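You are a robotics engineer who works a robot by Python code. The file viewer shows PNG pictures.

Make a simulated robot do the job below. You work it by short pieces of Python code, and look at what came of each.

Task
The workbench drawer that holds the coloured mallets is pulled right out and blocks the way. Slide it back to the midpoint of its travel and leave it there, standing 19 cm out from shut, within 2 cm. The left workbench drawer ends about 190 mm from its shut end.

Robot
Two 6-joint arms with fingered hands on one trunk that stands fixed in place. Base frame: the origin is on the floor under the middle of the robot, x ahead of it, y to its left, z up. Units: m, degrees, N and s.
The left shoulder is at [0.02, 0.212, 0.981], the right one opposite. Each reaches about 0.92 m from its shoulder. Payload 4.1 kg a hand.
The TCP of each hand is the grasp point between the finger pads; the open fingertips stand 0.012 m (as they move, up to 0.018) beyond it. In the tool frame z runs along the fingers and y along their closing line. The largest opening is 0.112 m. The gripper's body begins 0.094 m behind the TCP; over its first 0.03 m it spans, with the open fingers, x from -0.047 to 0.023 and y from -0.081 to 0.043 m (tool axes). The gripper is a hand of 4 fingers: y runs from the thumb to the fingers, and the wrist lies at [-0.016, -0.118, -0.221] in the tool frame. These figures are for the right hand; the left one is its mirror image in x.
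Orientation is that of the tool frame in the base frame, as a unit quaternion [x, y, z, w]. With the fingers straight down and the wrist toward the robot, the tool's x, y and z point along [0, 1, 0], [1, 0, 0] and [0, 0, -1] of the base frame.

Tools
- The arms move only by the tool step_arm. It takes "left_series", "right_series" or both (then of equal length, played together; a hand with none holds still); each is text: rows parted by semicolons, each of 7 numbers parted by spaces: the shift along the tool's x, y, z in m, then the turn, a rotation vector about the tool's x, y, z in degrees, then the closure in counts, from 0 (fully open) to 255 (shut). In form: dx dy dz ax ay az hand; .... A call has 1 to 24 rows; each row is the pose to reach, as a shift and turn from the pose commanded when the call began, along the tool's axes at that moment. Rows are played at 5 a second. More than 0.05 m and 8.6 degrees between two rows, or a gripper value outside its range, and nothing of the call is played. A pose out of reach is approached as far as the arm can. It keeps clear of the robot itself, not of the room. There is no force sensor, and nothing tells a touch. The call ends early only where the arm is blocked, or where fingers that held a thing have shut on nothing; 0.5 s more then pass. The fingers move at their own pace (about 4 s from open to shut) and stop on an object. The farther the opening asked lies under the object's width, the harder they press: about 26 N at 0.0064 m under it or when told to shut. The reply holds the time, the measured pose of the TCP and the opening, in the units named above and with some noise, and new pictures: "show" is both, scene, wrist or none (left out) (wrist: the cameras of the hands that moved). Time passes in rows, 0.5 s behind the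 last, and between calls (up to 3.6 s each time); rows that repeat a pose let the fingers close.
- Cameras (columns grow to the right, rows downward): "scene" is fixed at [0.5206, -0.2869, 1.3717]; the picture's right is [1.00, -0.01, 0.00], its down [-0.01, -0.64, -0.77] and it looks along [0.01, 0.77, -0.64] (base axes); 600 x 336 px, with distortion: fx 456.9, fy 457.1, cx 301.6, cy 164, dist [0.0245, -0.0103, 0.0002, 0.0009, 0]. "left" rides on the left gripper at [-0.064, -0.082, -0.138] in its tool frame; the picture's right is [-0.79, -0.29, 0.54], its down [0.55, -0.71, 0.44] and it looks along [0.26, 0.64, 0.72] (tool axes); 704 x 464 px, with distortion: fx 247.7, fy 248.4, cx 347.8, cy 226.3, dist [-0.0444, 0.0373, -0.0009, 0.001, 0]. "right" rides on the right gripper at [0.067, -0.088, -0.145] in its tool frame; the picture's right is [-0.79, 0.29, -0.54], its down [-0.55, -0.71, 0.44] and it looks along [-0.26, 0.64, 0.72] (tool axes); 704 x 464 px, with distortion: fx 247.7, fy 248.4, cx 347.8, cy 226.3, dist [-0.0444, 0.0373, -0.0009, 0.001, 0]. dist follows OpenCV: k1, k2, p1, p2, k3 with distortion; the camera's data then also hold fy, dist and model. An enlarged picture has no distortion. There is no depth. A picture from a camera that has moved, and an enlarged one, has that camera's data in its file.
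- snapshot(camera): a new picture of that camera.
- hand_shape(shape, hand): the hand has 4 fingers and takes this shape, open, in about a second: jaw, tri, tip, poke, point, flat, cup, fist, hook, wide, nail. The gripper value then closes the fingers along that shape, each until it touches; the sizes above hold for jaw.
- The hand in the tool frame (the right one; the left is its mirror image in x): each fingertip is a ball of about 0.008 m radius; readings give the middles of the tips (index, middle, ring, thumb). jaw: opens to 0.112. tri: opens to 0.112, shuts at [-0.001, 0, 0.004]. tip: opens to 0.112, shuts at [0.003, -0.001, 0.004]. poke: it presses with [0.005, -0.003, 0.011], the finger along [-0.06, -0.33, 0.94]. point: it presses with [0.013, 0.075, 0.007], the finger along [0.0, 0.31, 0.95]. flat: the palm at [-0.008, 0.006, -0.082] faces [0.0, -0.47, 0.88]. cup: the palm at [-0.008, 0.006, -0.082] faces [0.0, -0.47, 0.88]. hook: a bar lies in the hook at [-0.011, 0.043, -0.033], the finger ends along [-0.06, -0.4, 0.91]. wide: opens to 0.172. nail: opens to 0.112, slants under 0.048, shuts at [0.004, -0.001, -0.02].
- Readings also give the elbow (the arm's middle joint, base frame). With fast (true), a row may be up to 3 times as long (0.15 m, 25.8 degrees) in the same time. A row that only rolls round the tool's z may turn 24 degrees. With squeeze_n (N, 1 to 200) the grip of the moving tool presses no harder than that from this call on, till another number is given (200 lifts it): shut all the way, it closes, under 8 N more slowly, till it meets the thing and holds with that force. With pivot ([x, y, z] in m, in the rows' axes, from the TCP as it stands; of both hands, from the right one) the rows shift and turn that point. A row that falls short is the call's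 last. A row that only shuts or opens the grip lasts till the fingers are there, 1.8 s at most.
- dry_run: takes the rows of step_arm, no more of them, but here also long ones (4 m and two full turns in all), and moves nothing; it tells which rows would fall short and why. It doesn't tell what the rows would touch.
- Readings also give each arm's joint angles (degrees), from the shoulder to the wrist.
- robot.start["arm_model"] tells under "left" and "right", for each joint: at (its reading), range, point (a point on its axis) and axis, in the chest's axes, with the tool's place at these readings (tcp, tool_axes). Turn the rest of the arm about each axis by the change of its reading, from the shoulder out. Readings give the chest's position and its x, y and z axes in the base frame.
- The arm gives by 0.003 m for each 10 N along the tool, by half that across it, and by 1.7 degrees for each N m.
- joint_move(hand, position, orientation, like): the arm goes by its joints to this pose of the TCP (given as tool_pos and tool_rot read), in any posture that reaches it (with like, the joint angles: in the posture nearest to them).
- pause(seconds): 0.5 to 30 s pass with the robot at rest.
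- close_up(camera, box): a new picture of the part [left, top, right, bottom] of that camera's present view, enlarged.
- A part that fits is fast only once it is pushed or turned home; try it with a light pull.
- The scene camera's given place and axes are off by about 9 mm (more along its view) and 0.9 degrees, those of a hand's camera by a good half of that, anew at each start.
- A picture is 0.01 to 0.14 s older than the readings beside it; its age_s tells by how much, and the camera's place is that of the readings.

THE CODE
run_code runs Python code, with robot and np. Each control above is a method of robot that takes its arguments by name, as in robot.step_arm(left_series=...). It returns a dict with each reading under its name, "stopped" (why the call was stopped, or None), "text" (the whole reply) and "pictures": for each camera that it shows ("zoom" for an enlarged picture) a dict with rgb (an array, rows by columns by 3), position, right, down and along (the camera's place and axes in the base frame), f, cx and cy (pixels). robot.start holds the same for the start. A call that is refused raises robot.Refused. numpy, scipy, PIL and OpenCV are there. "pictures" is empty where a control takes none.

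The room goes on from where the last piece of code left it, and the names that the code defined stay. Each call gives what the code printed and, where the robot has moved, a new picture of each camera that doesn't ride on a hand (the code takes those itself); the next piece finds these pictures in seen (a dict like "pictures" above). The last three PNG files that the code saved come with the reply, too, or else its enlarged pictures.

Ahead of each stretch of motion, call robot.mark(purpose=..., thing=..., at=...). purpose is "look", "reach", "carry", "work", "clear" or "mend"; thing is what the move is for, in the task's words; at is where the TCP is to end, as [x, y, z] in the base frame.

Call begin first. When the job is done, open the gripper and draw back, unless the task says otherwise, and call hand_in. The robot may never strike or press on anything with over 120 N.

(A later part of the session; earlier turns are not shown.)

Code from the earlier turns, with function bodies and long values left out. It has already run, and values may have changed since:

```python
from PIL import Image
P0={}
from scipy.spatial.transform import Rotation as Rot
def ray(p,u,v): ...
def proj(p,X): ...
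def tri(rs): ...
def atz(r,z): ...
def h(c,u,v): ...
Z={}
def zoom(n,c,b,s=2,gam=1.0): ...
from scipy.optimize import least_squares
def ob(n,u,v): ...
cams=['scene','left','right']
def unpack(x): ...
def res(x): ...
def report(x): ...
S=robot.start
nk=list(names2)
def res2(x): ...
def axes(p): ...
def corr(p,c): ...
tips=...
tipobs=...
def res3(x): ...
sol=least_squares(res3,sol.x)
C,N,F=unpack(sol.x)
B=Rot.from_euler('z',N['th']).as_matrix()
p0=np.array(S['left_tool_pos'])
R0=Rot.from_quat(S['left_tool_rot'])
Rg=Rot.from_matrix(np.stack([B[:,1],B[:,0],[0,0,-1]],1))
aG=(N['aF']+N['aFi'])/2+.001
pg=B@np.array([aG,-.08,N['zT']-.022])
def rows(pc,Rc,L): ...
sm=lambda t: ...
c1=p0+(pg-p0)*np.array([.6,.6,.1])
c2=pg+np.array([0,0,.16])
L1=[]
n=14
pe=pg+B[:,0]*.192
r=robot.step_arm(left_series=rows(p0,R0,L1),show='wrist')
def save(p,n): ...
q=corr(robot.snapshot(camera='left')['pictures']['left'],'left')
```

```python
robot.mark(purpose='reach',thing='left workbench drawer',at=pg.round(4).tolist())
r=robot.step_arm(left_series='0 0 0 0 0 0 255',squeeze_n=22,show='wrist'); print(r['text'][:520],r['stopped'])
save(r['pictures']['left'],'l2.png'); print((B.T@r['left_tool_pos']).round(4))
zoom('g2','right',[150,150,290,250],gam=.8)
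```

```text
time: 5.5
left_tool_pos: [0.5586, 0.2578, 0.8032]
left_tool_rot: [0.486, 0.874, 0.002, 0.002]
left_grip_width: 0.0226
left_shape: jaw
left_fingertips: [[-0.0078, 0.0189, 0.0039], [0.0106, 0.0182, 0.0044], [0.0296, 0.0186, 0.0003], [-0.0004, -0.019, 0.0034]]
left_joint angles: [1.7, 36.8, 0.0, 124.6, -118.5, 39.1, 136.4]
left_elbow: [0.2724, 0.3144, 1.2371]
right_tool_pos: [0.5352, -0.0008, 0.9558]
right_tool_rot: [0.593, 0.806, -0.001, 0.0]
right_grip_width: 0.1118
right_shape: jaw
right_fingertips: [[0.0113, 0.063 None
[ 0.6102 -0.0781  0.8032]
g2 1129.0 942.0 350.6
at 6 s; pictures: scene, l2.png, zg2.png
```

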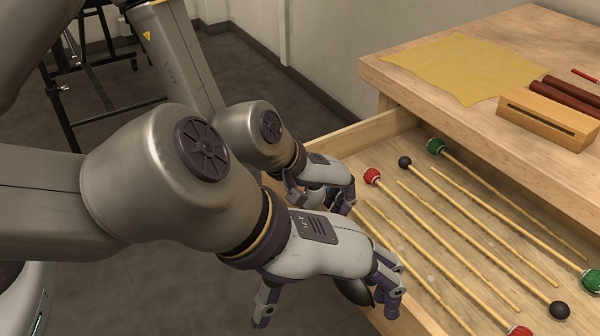

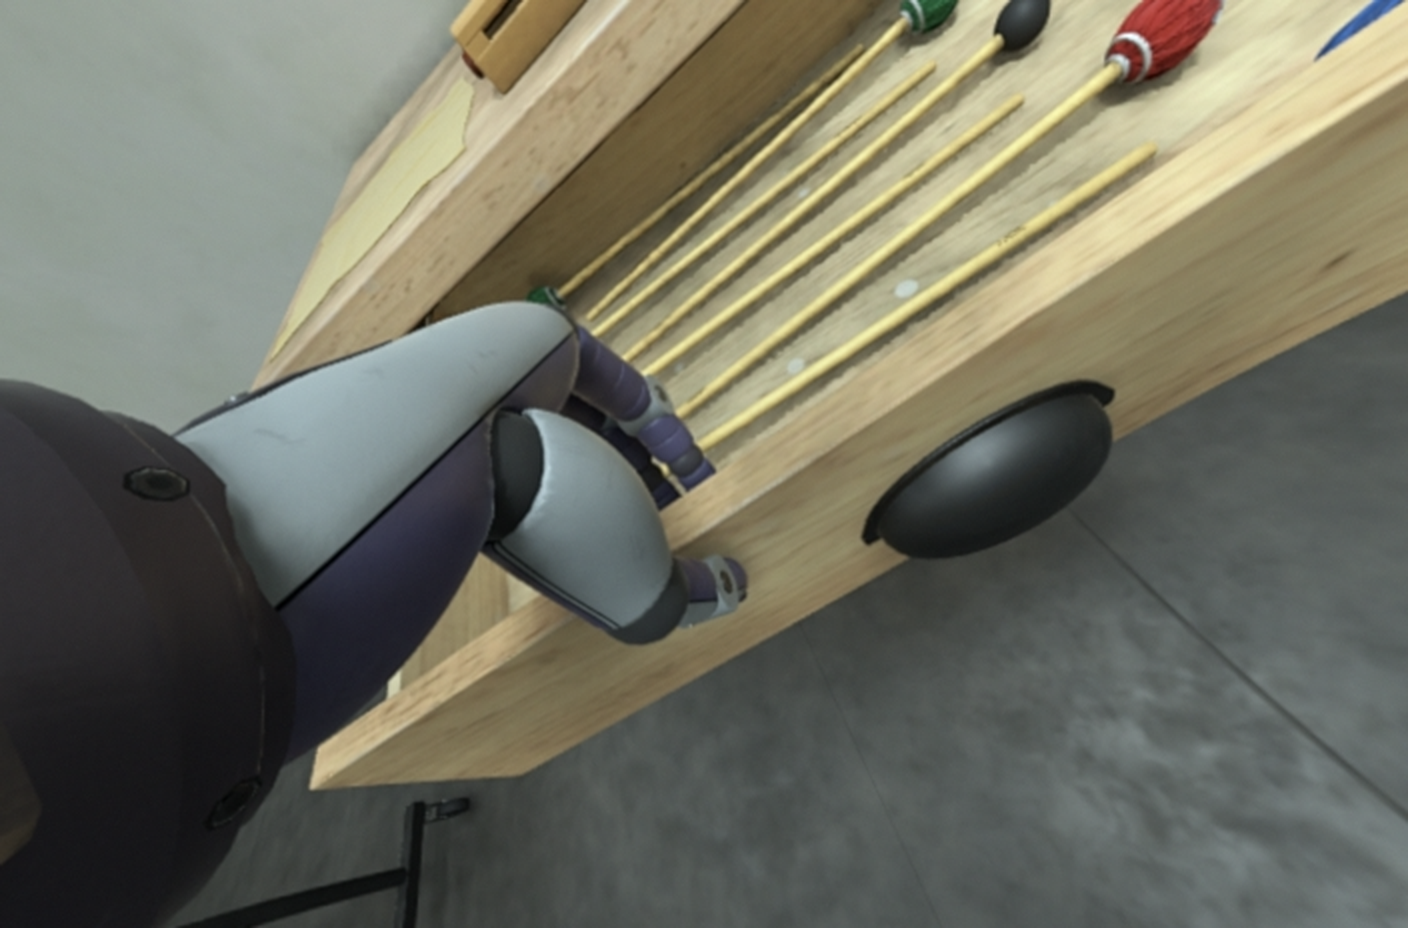

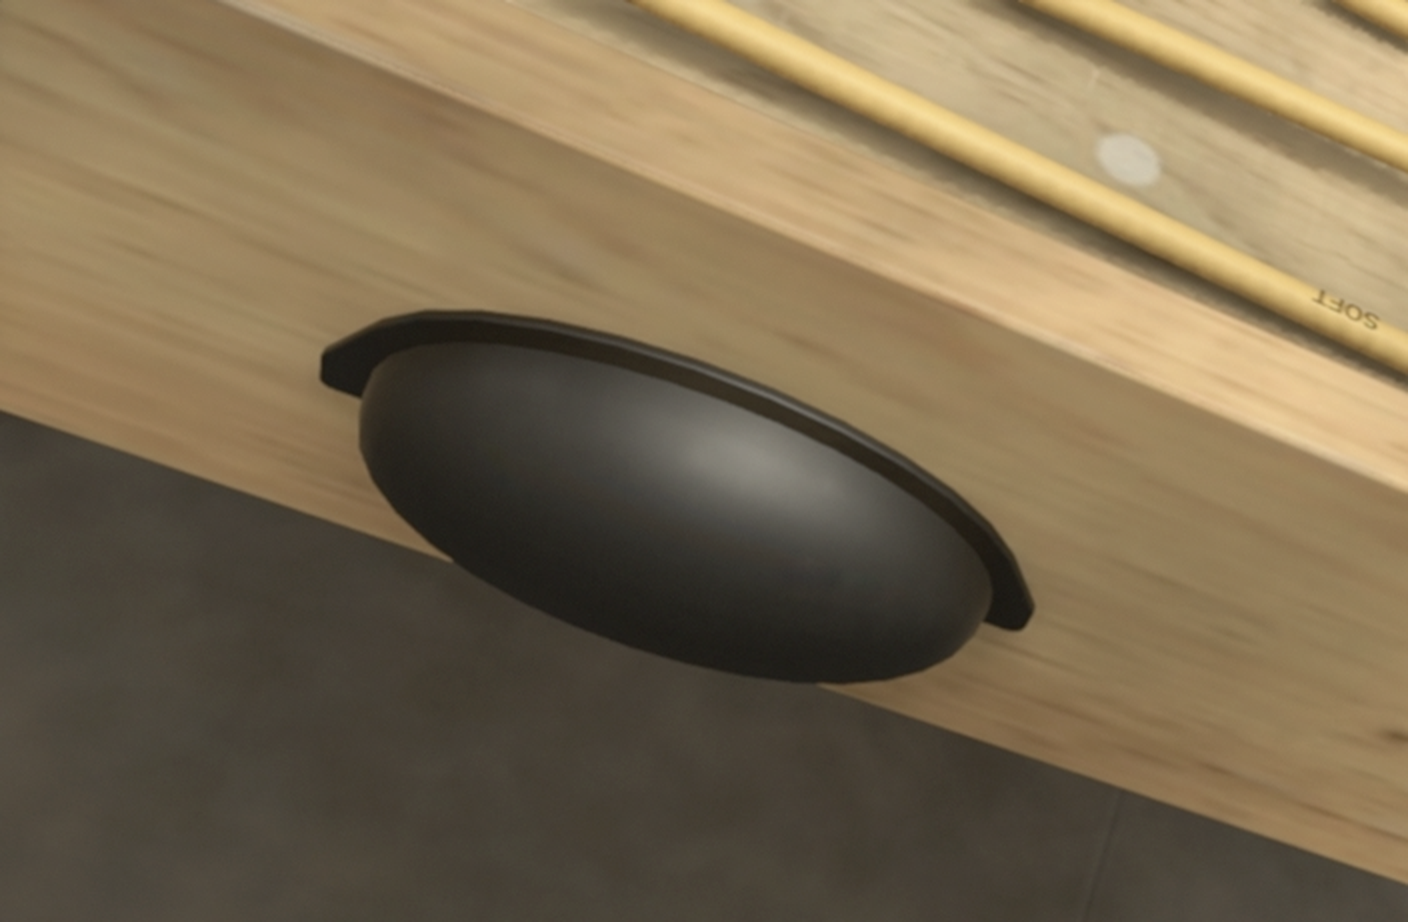

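```python
robot.mark(purpose='work',thing='left workbench drawer',at=pe.round(4).tolist())
n=22
L2=[(pg+(pe-pg)*sm(i/n),Rg,255) for i in range(1,n+1)]
r=robot.step_arm(left_series=rows(pg,Rg,L2),show='wrist'); print(r['text'][:420],r['stopped'])
save(r['pictures']['left'],'l3.png'); Z['l3']=r['pictures']['left']; print((B.T@r['left_tool_pos']).round(4))
zoom('p','right',[200,60,460,260],gam=.8)
zoom('q','scene',[310,100,600,336])
```

```text
time: 10.2
left_tool_pos: [0.7197, 0.3553, 0.8025]
left_tool_rot: [0.484, 0.875, 0.0, 0.001]
left_grip_width: 0.0214
left_shape: jaw
left_fingertips: [[-0.0076, 0.0171, 0.0056], [0.0112, 0.0169, 0.0047], [0.0301, 0.0172, 0.001], [0.0006, -0.0219, 0.0036]]
left_joint angles: [6.3, 53.6, 0.0, 79.1, -80.5, 31.4, 86.8]
left_elbow: [0.3381, 0.309, 1.1478]
right_tool_pos: [0.5349, -0.0009, 0.9561]
right_tool_rot: [0.593, 0 None
[ 0.7985 -0.081   0.8025]
p 565.6 393.7 382.8
q 644.7 158.8 90.1
at 10 s; pictures: scene, l3.png, zp.png, zq.png
```

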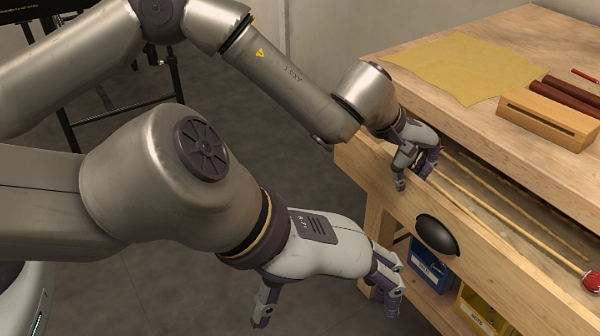

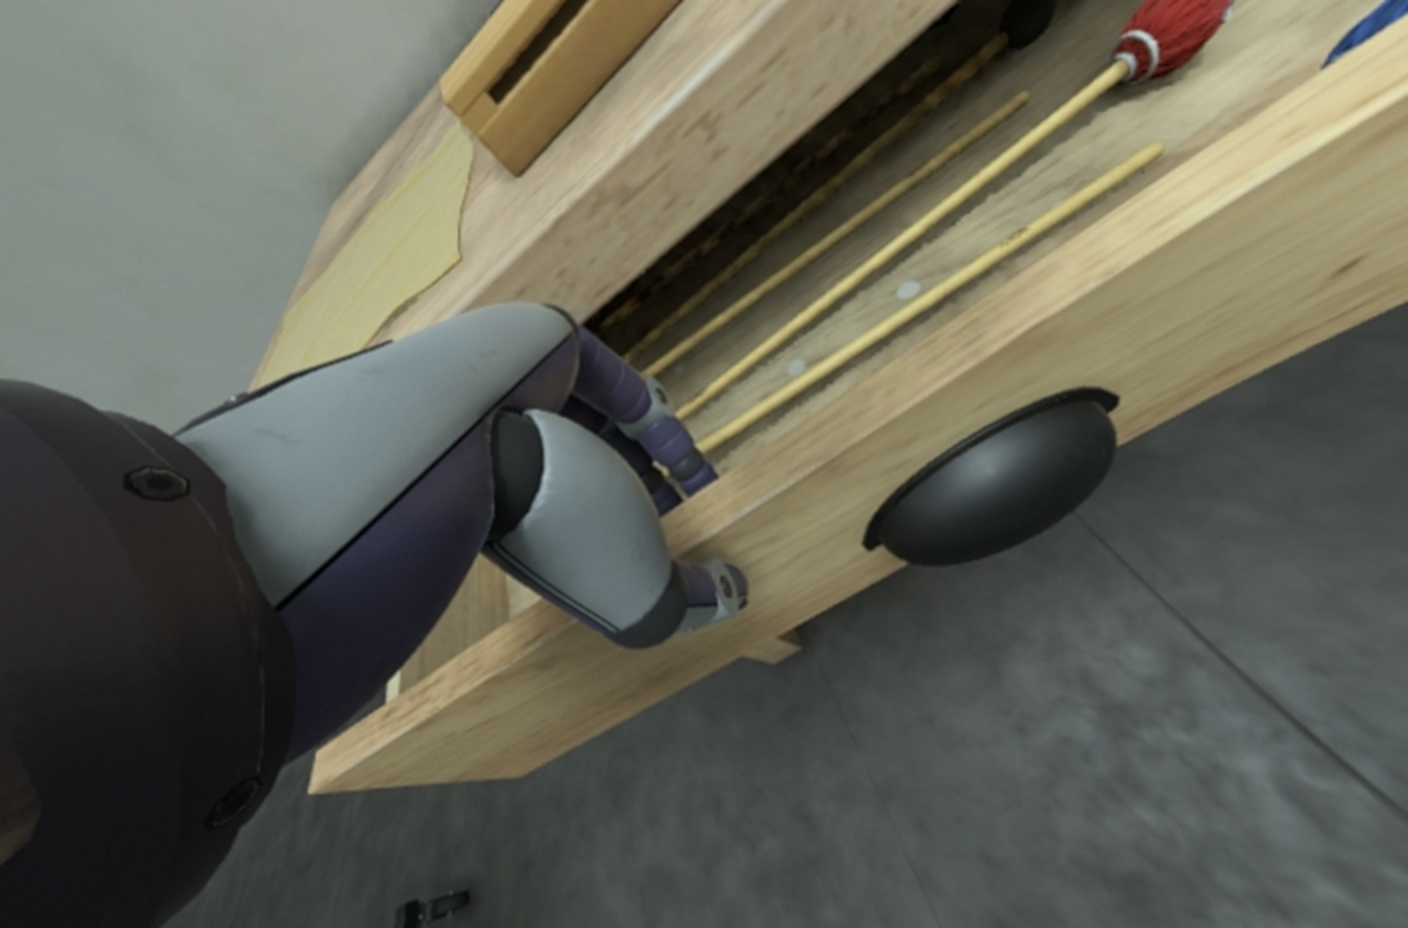

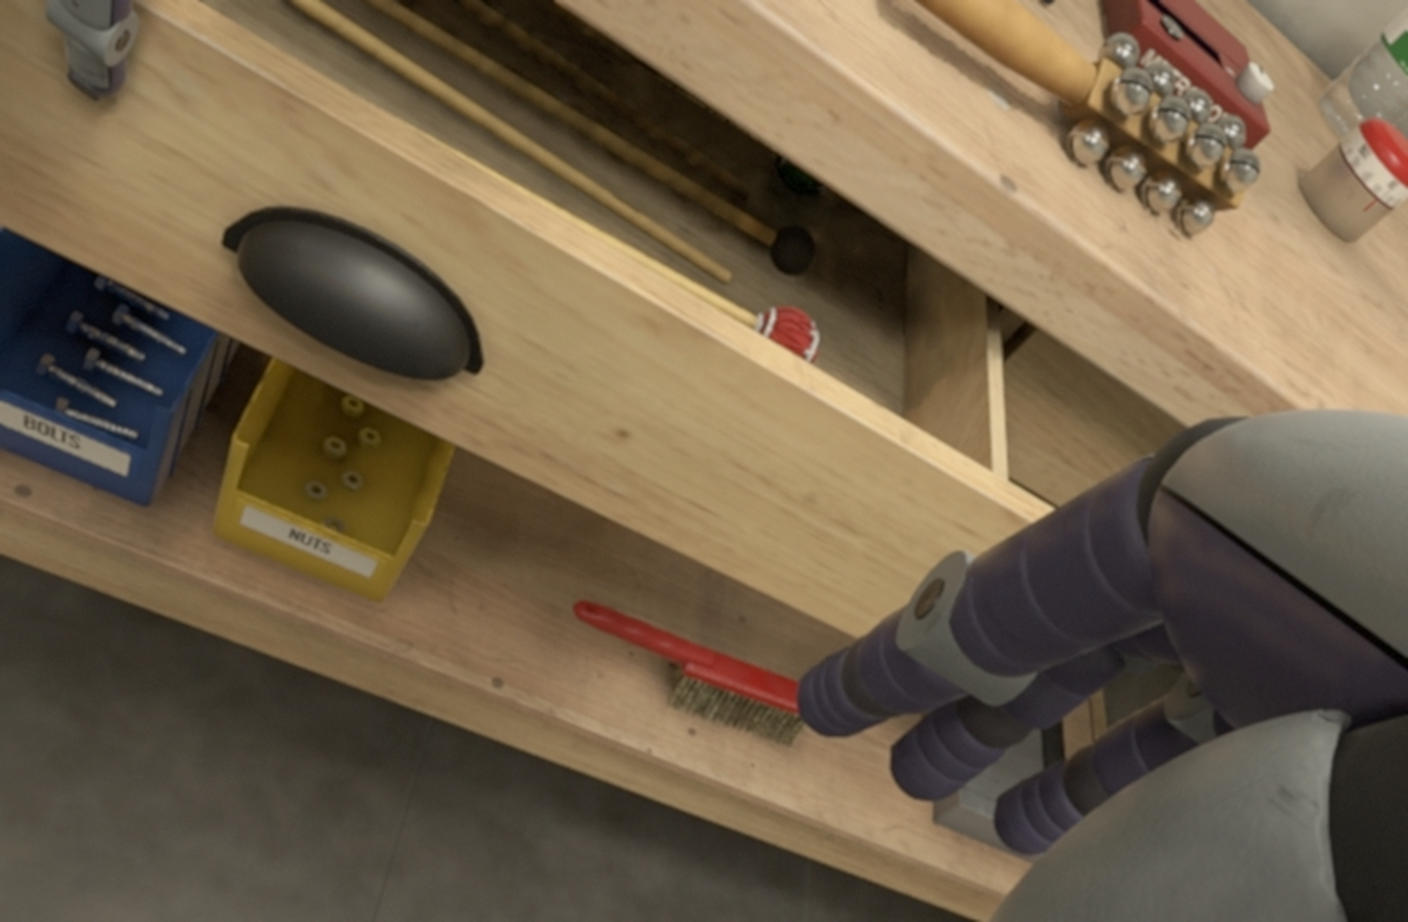

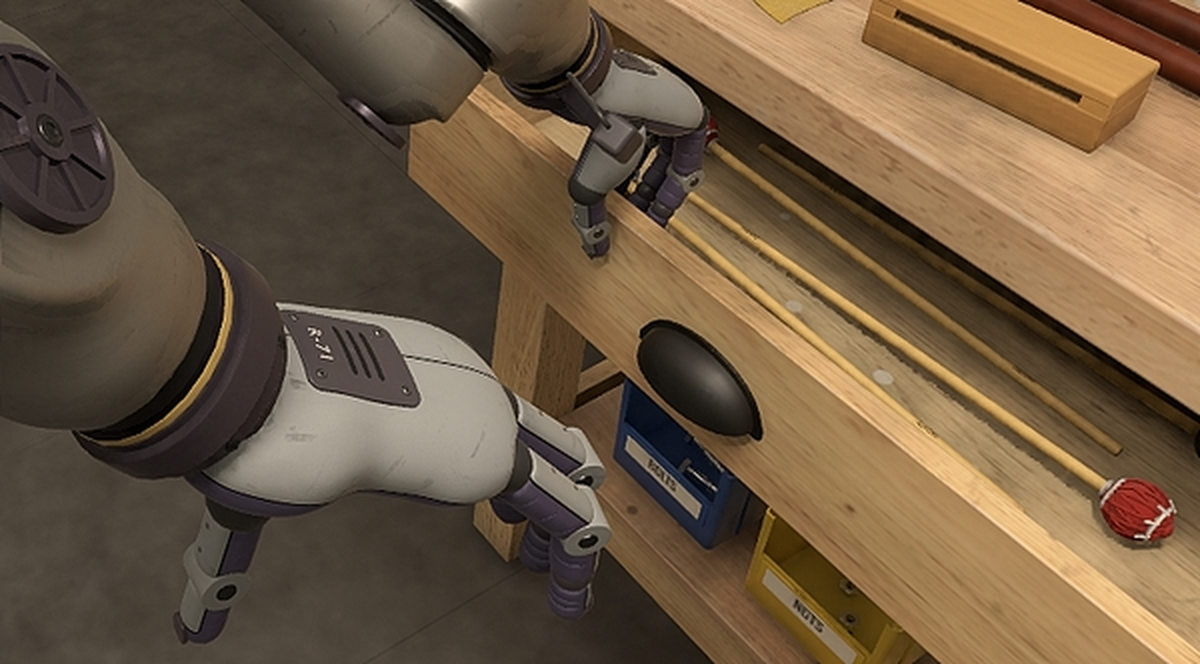

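```python
def cr(n,u,v):
    c,d=ob(n,u,v); return C[c][0],C[c][1]@d
def bz(n,u,v,z): return (B.T@atz(cr(n,u,v),z)).round(4)
print('start aF',N['aF'],'neighbour',N['aN'],'leg',N['aLeg'])
print('bottom edge',bz('p',5,227,N['zB']),bz('p',855,639,N['zB']),bz('q',408,176,N['zB']),bz('q',935,662,N['zB']))
for k,uv in [('sp1',(794,306)),('sp2',(882,377)),('hR',(759,440))]: print(k,bz('q',*uv,F[k][2])-(B.T@F[k]).round(4))
for k,uv in [('bk2',(792,250)),('hL',(222,244)),('hR',(479,372))]: print(k,bz('p',*uv,F[k][2])-(B.T@F[k]).round(4))
print('leg foot',bz('q',473,520,0),bz('q',508,562,0))
r=robot.snapshot(camera='right'); print((B.T@r['left_tool_pos']).round(4) if 'left_tool_pos' in r else r.keys())
zoom('e2','right',[380,120,430,185],gam=.55)
```

```text
start aF 0.6002982548617168 neighbour 0.98633298584451 leg 0.9746180871780453
bottom edge [ 0.7844 -0.0537  0.7052] [ 0.7829 -0.4568  0.7052] [0.7832 0.1328 0.7052] [ 0.7826 -0.3702  0.7052]
sp1 [0.1839 0.     0.    ]
sp2 [0.1834 0.0002 0.    ]
hR [0.1832 0.0001 0.    ]
bk2 [0.1823 0.0007 0.    ]
hL [ 0.1848 -0.0002  0.    ]
hR [0.1833 0.0007 0.    ]
leg foot [0.9749 0.2126 0.    ] [0.9734 0.1411 0.    ]
dict_keys(['stopped', 'text', 'taken', 'pictures'])
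e2 1738.4 -51.9 749.9
at 10 s; pictures: ze2.png
```

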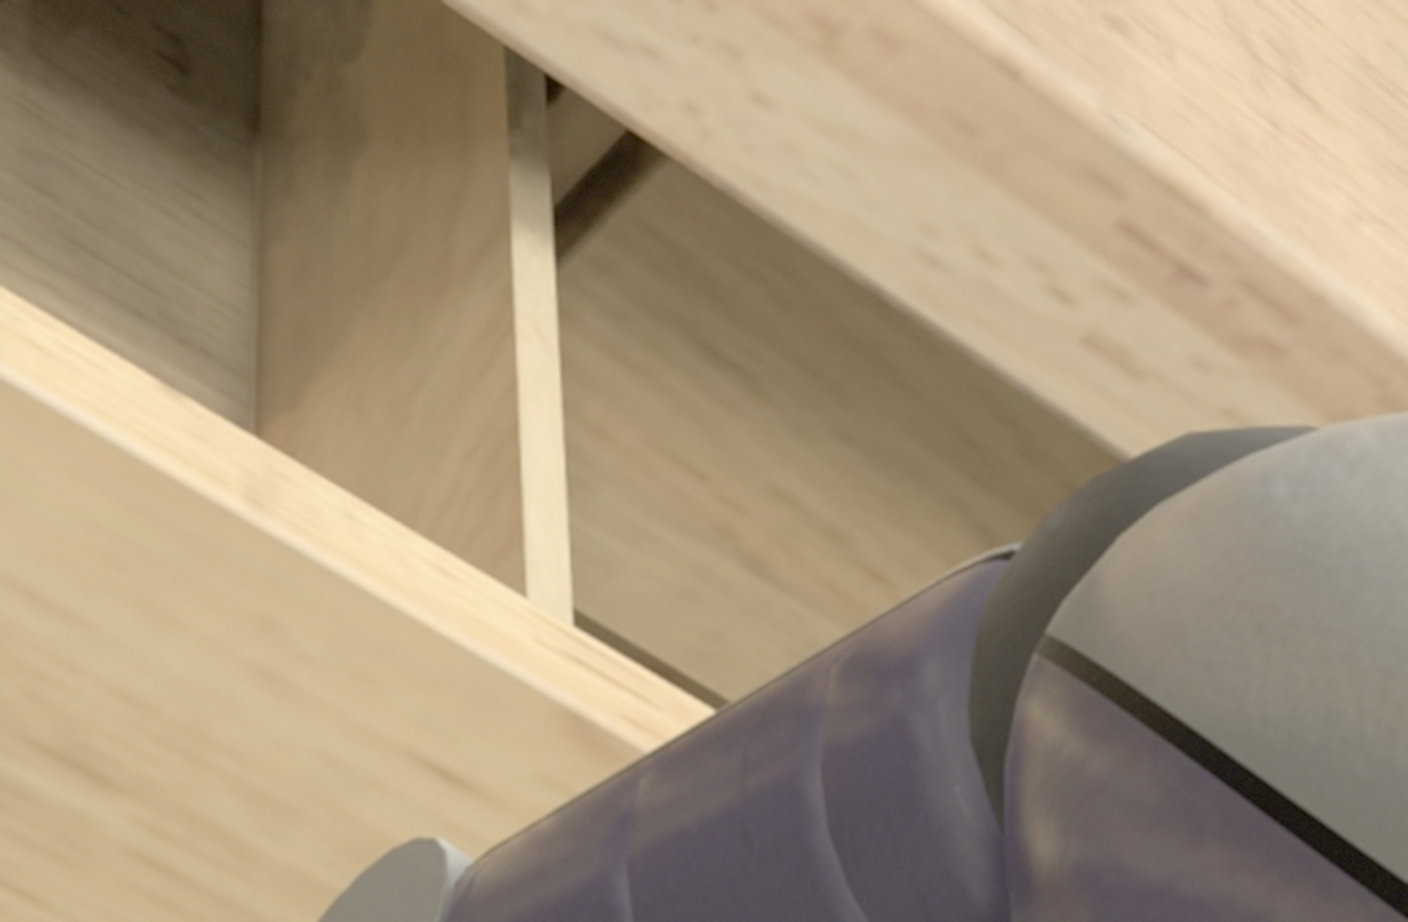

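```python
pe2=pe+B[:,0]*.012
robot.mark(purpose='work',thing='left workbench drawer',at=pe2.round(4).tolist())
r=robot.step_arm(left_series=rows(pe,Rg,[(pe+(pe2-pe)*sm(i/4),Rg,255) for i in range(1,5)]),show='none'); print(r['text'][:330],r['stopped'])
print((B.T@r['left_tool_pos']).round(4))
zoom('p','right',[200,60,460,260],gam=.8)
zoom('q','scene',[310,100,600,336])
```

```text
time: 11.4
left_tool_pos: [0.7279, 0.3634, 0.8028]
left_tool_rot: [0.485, 0.874, -0.002, 0.0]
left_grip_width: 0.0214
left_shape: jaw
left_fingertips: [[-0.0076, 0.0171, 0.0056], [0.0112, 0.0169, 0.0047], [0.0301, 0.0172, 0.001], [-0.0005, -0.0218, 0.0032]]
left_joint angles: [6.3, 55.4, 0.0, 74.3, -75.8, 31.9, 81.2]
left_elbow: None
[ 0.8098 -0.0785  0.8028]
p 565.6 393.7 382.8
q 644.7 158.8 90.1
at 11 s; pictures: scene, zp.png, zq.png
```

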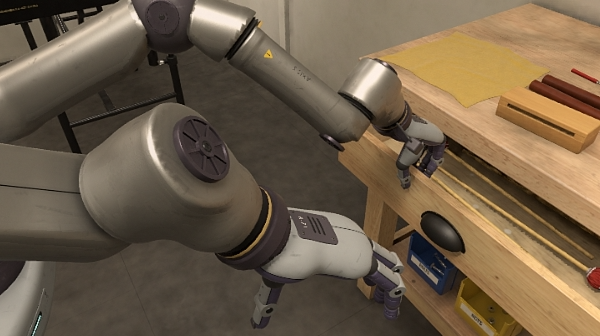

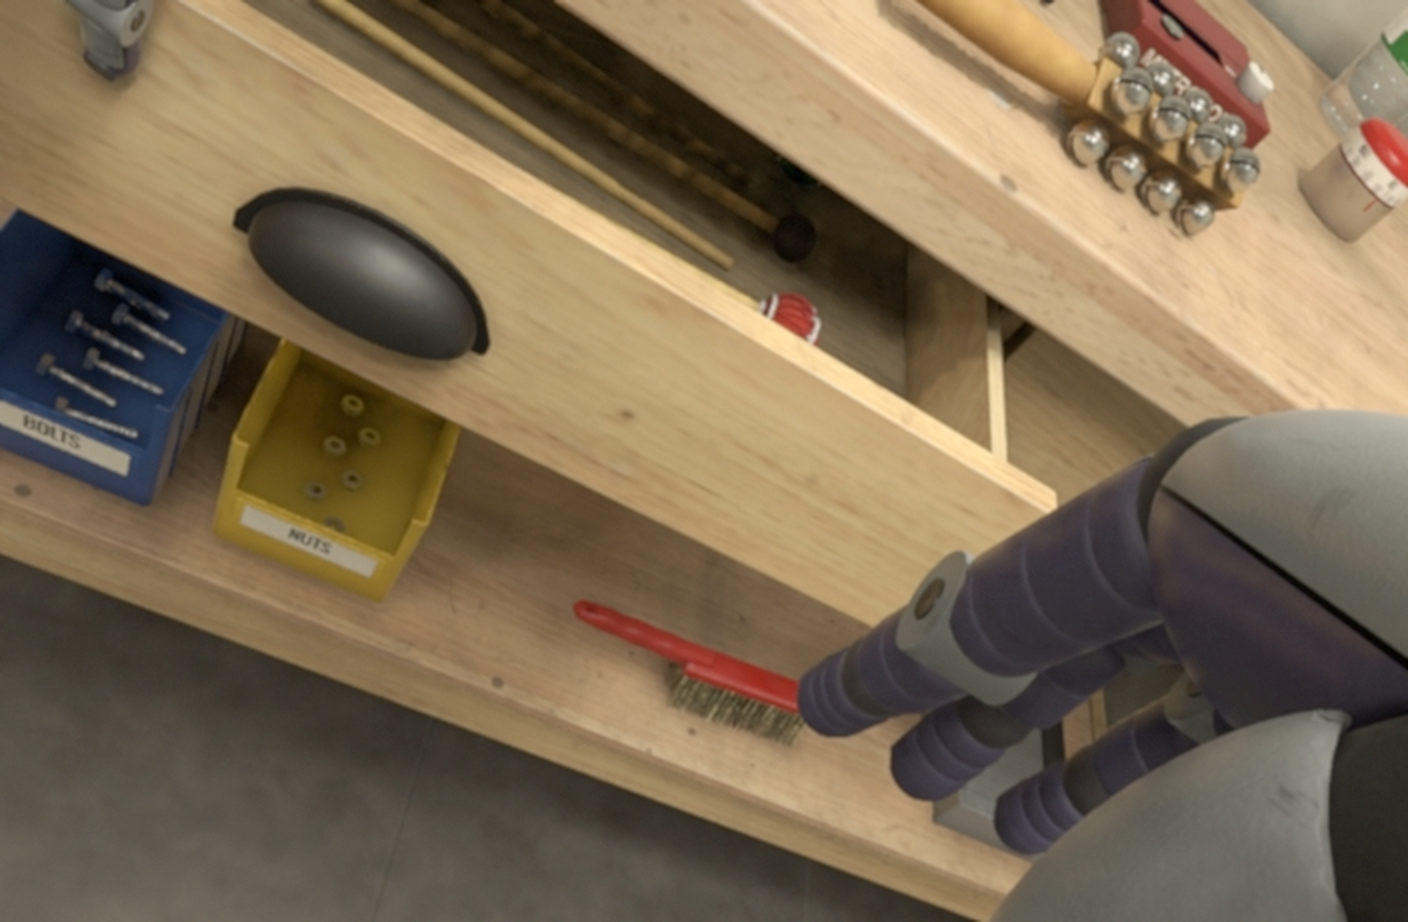

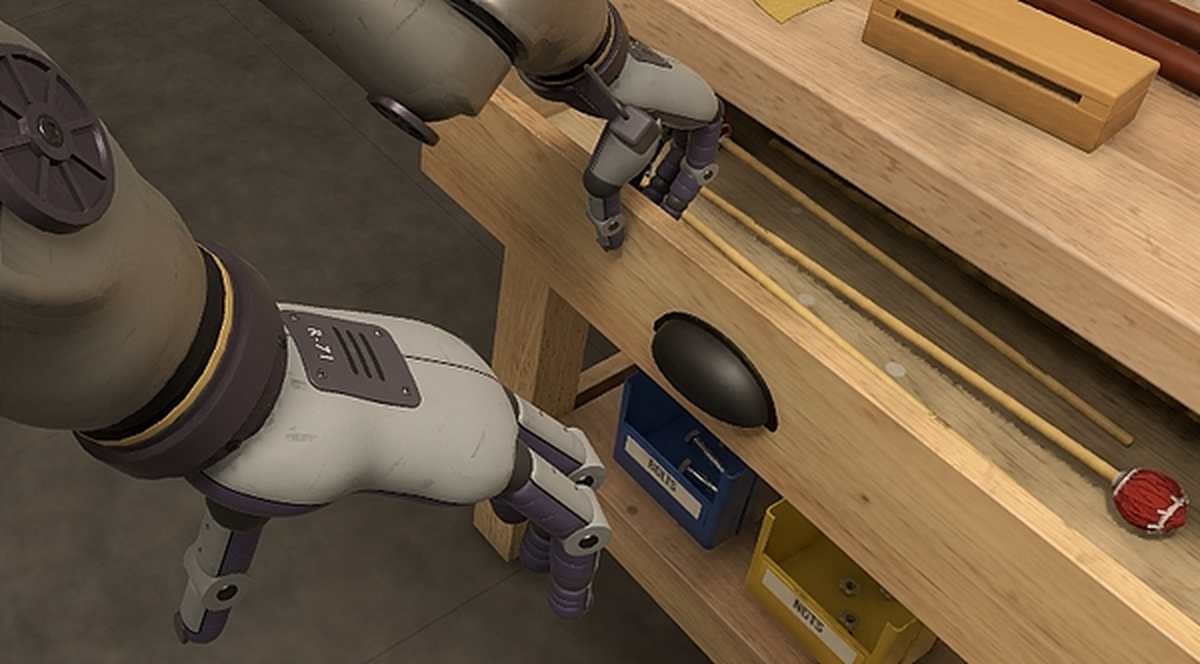

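```python
d=bz('q',895,369,F['sp2'][2])[0]-(B.T@F['sp2'])[0]; print('moved',d,'out',N['aN']-N['aF']-d)
pf=B@np.array([.68,0.0,.97]); c1=pe2+[0,0,.14]; c2=pf+(pe2-pf)*np.array([.6,.6,.1])
L3=[];n=12
for i in range(1,n+1):
    s=sm(i/n); L3.append(((1-s)**3*pe2+3*(1-s)**2*s*c1+3*(1-s)*s*s*c2+s**3*pf,Rg,130*max(0,1-i/11)))
dr=robot.dry_run(left_series=rows(pe2,Rg,L3))['text']; print(dr)
assert 'every row is in reach' in dr
robot.mark(purpose='clear',thing='left workbench drawer',at=pf.round(4).tolist())
r=robot.step_arm(left_series='0 0 0 0 0 0 130'); print(r['left_grip_width'],r['stopped'])
assert r['left_grip_width']>.04
r=robot.step_arm(left_series=rows(pe2,Rg,L3),show='wrist'); print(r['text'][:330],r['stopped'])
save(r['pictures']['left'],'l4.png')
zoom('p','right',[200,60,460,260],gam=.8)
zoom('q','scene',[310,100,600,336])
```

```text
moved 0.19647383246026862 out 0.18956089852252456
every row is in reach
left fingertips at the last pose, as now bent (base frame): [[0.594, 0.364, 0.967], [0.584, 0.38, 0.967], [0.574, 0.396, 0.971], [0.557, 0.35, 0.968]]
0.0546 None
time: 15.6
left_tool_pos: [0.575, 0.3614, 0.9717]
left_tool_rot: [0.485, 0.874, 0.001, 0.003]
left_grip_width: 0.1066
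left_shape: jaw
left_fingertips: [[-0.0119, 0.0623, 0.0041], [0.011, 0.0641, 0.0041], [0.0334, 0.0643, 0.0003], [-0.0007, -0.0643, 0.0014]]
left_joint angles: [0.6, 20.7, 0.0, 108.5, -73.9, 36.1, 83.0]
left_elbow None
p 565.6 393.7 382.8
q 644.7 158.8 90.1
at 16 s; pictures: scene, l4.png, zp.png, zq.png
```

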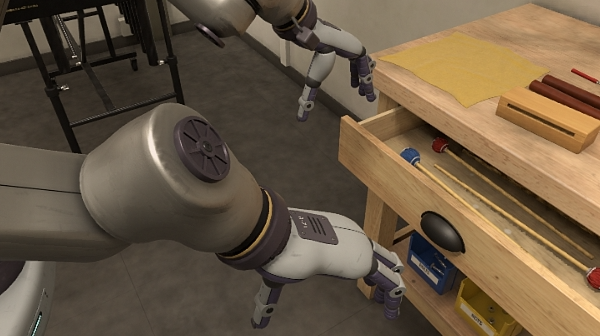

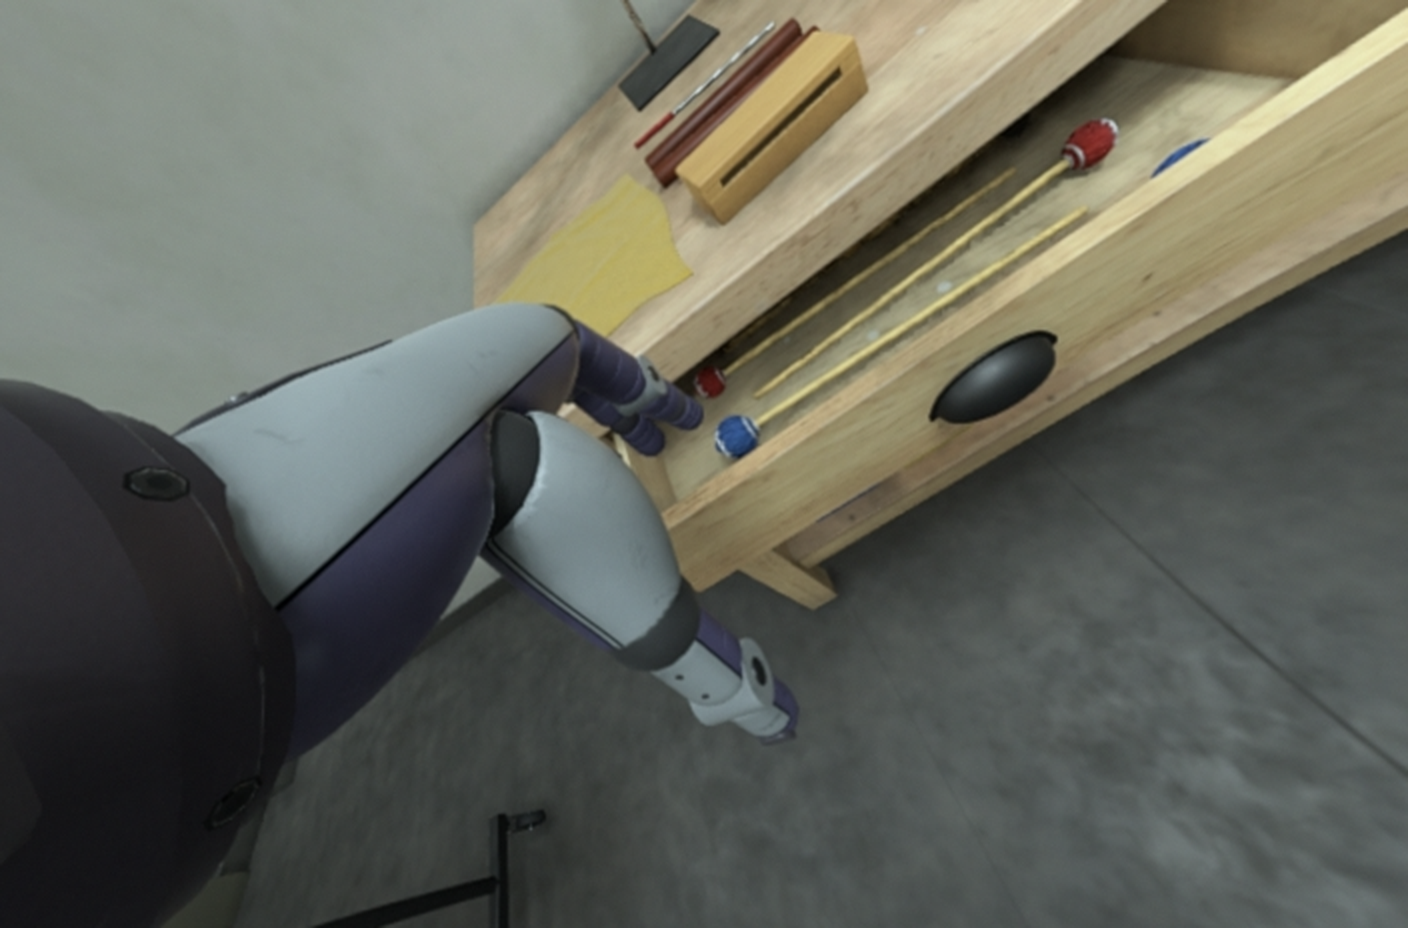

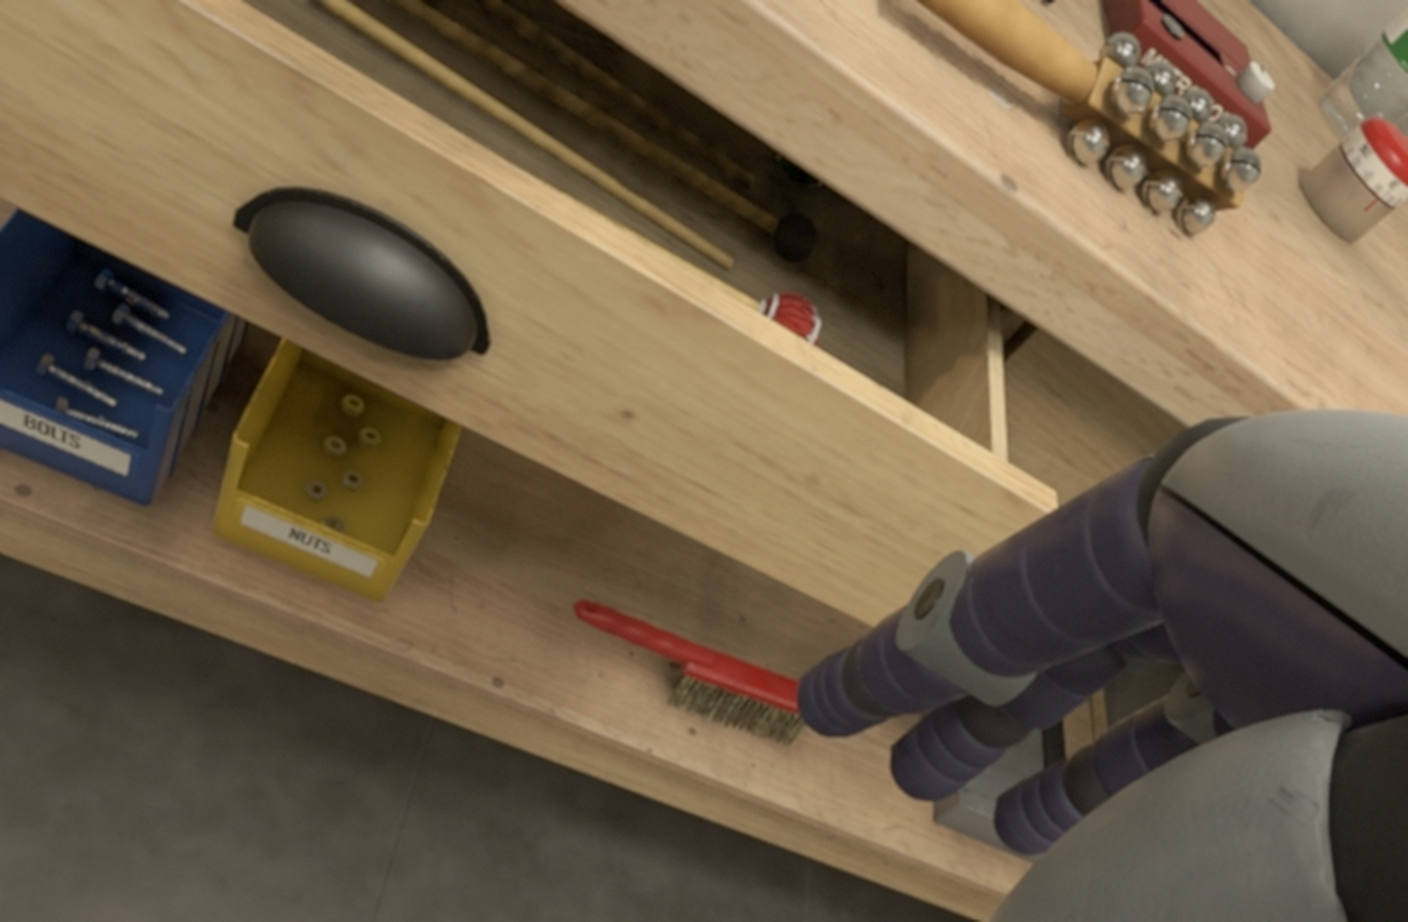

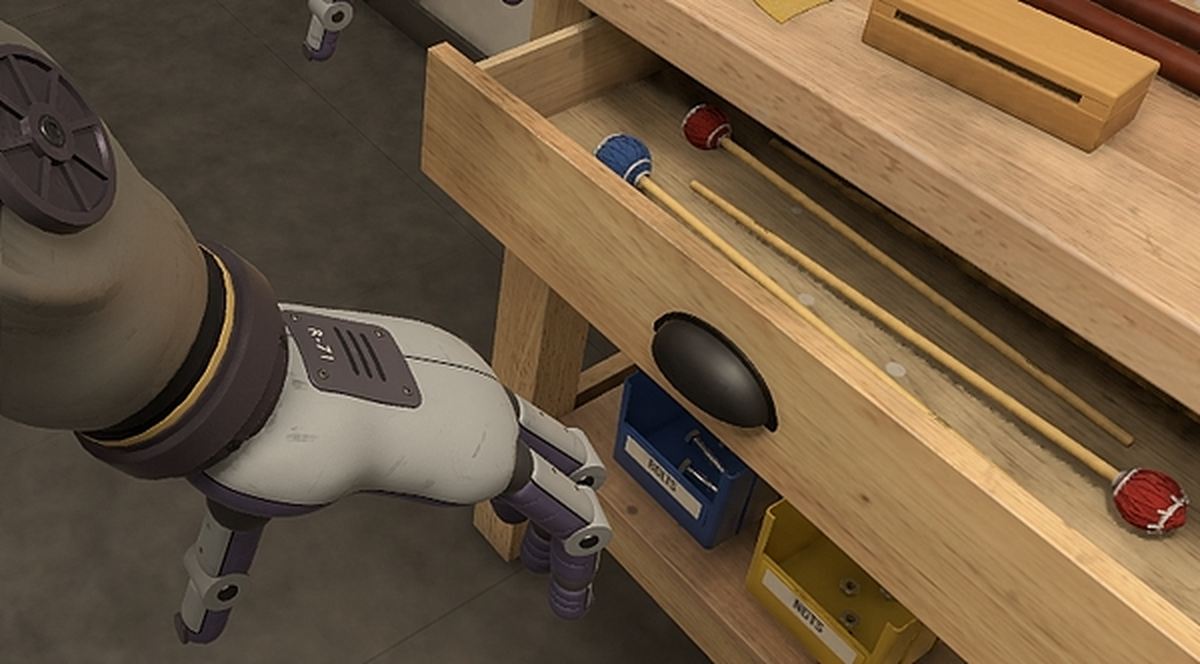

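Request:
hand_in()

```text
Handed in.
```

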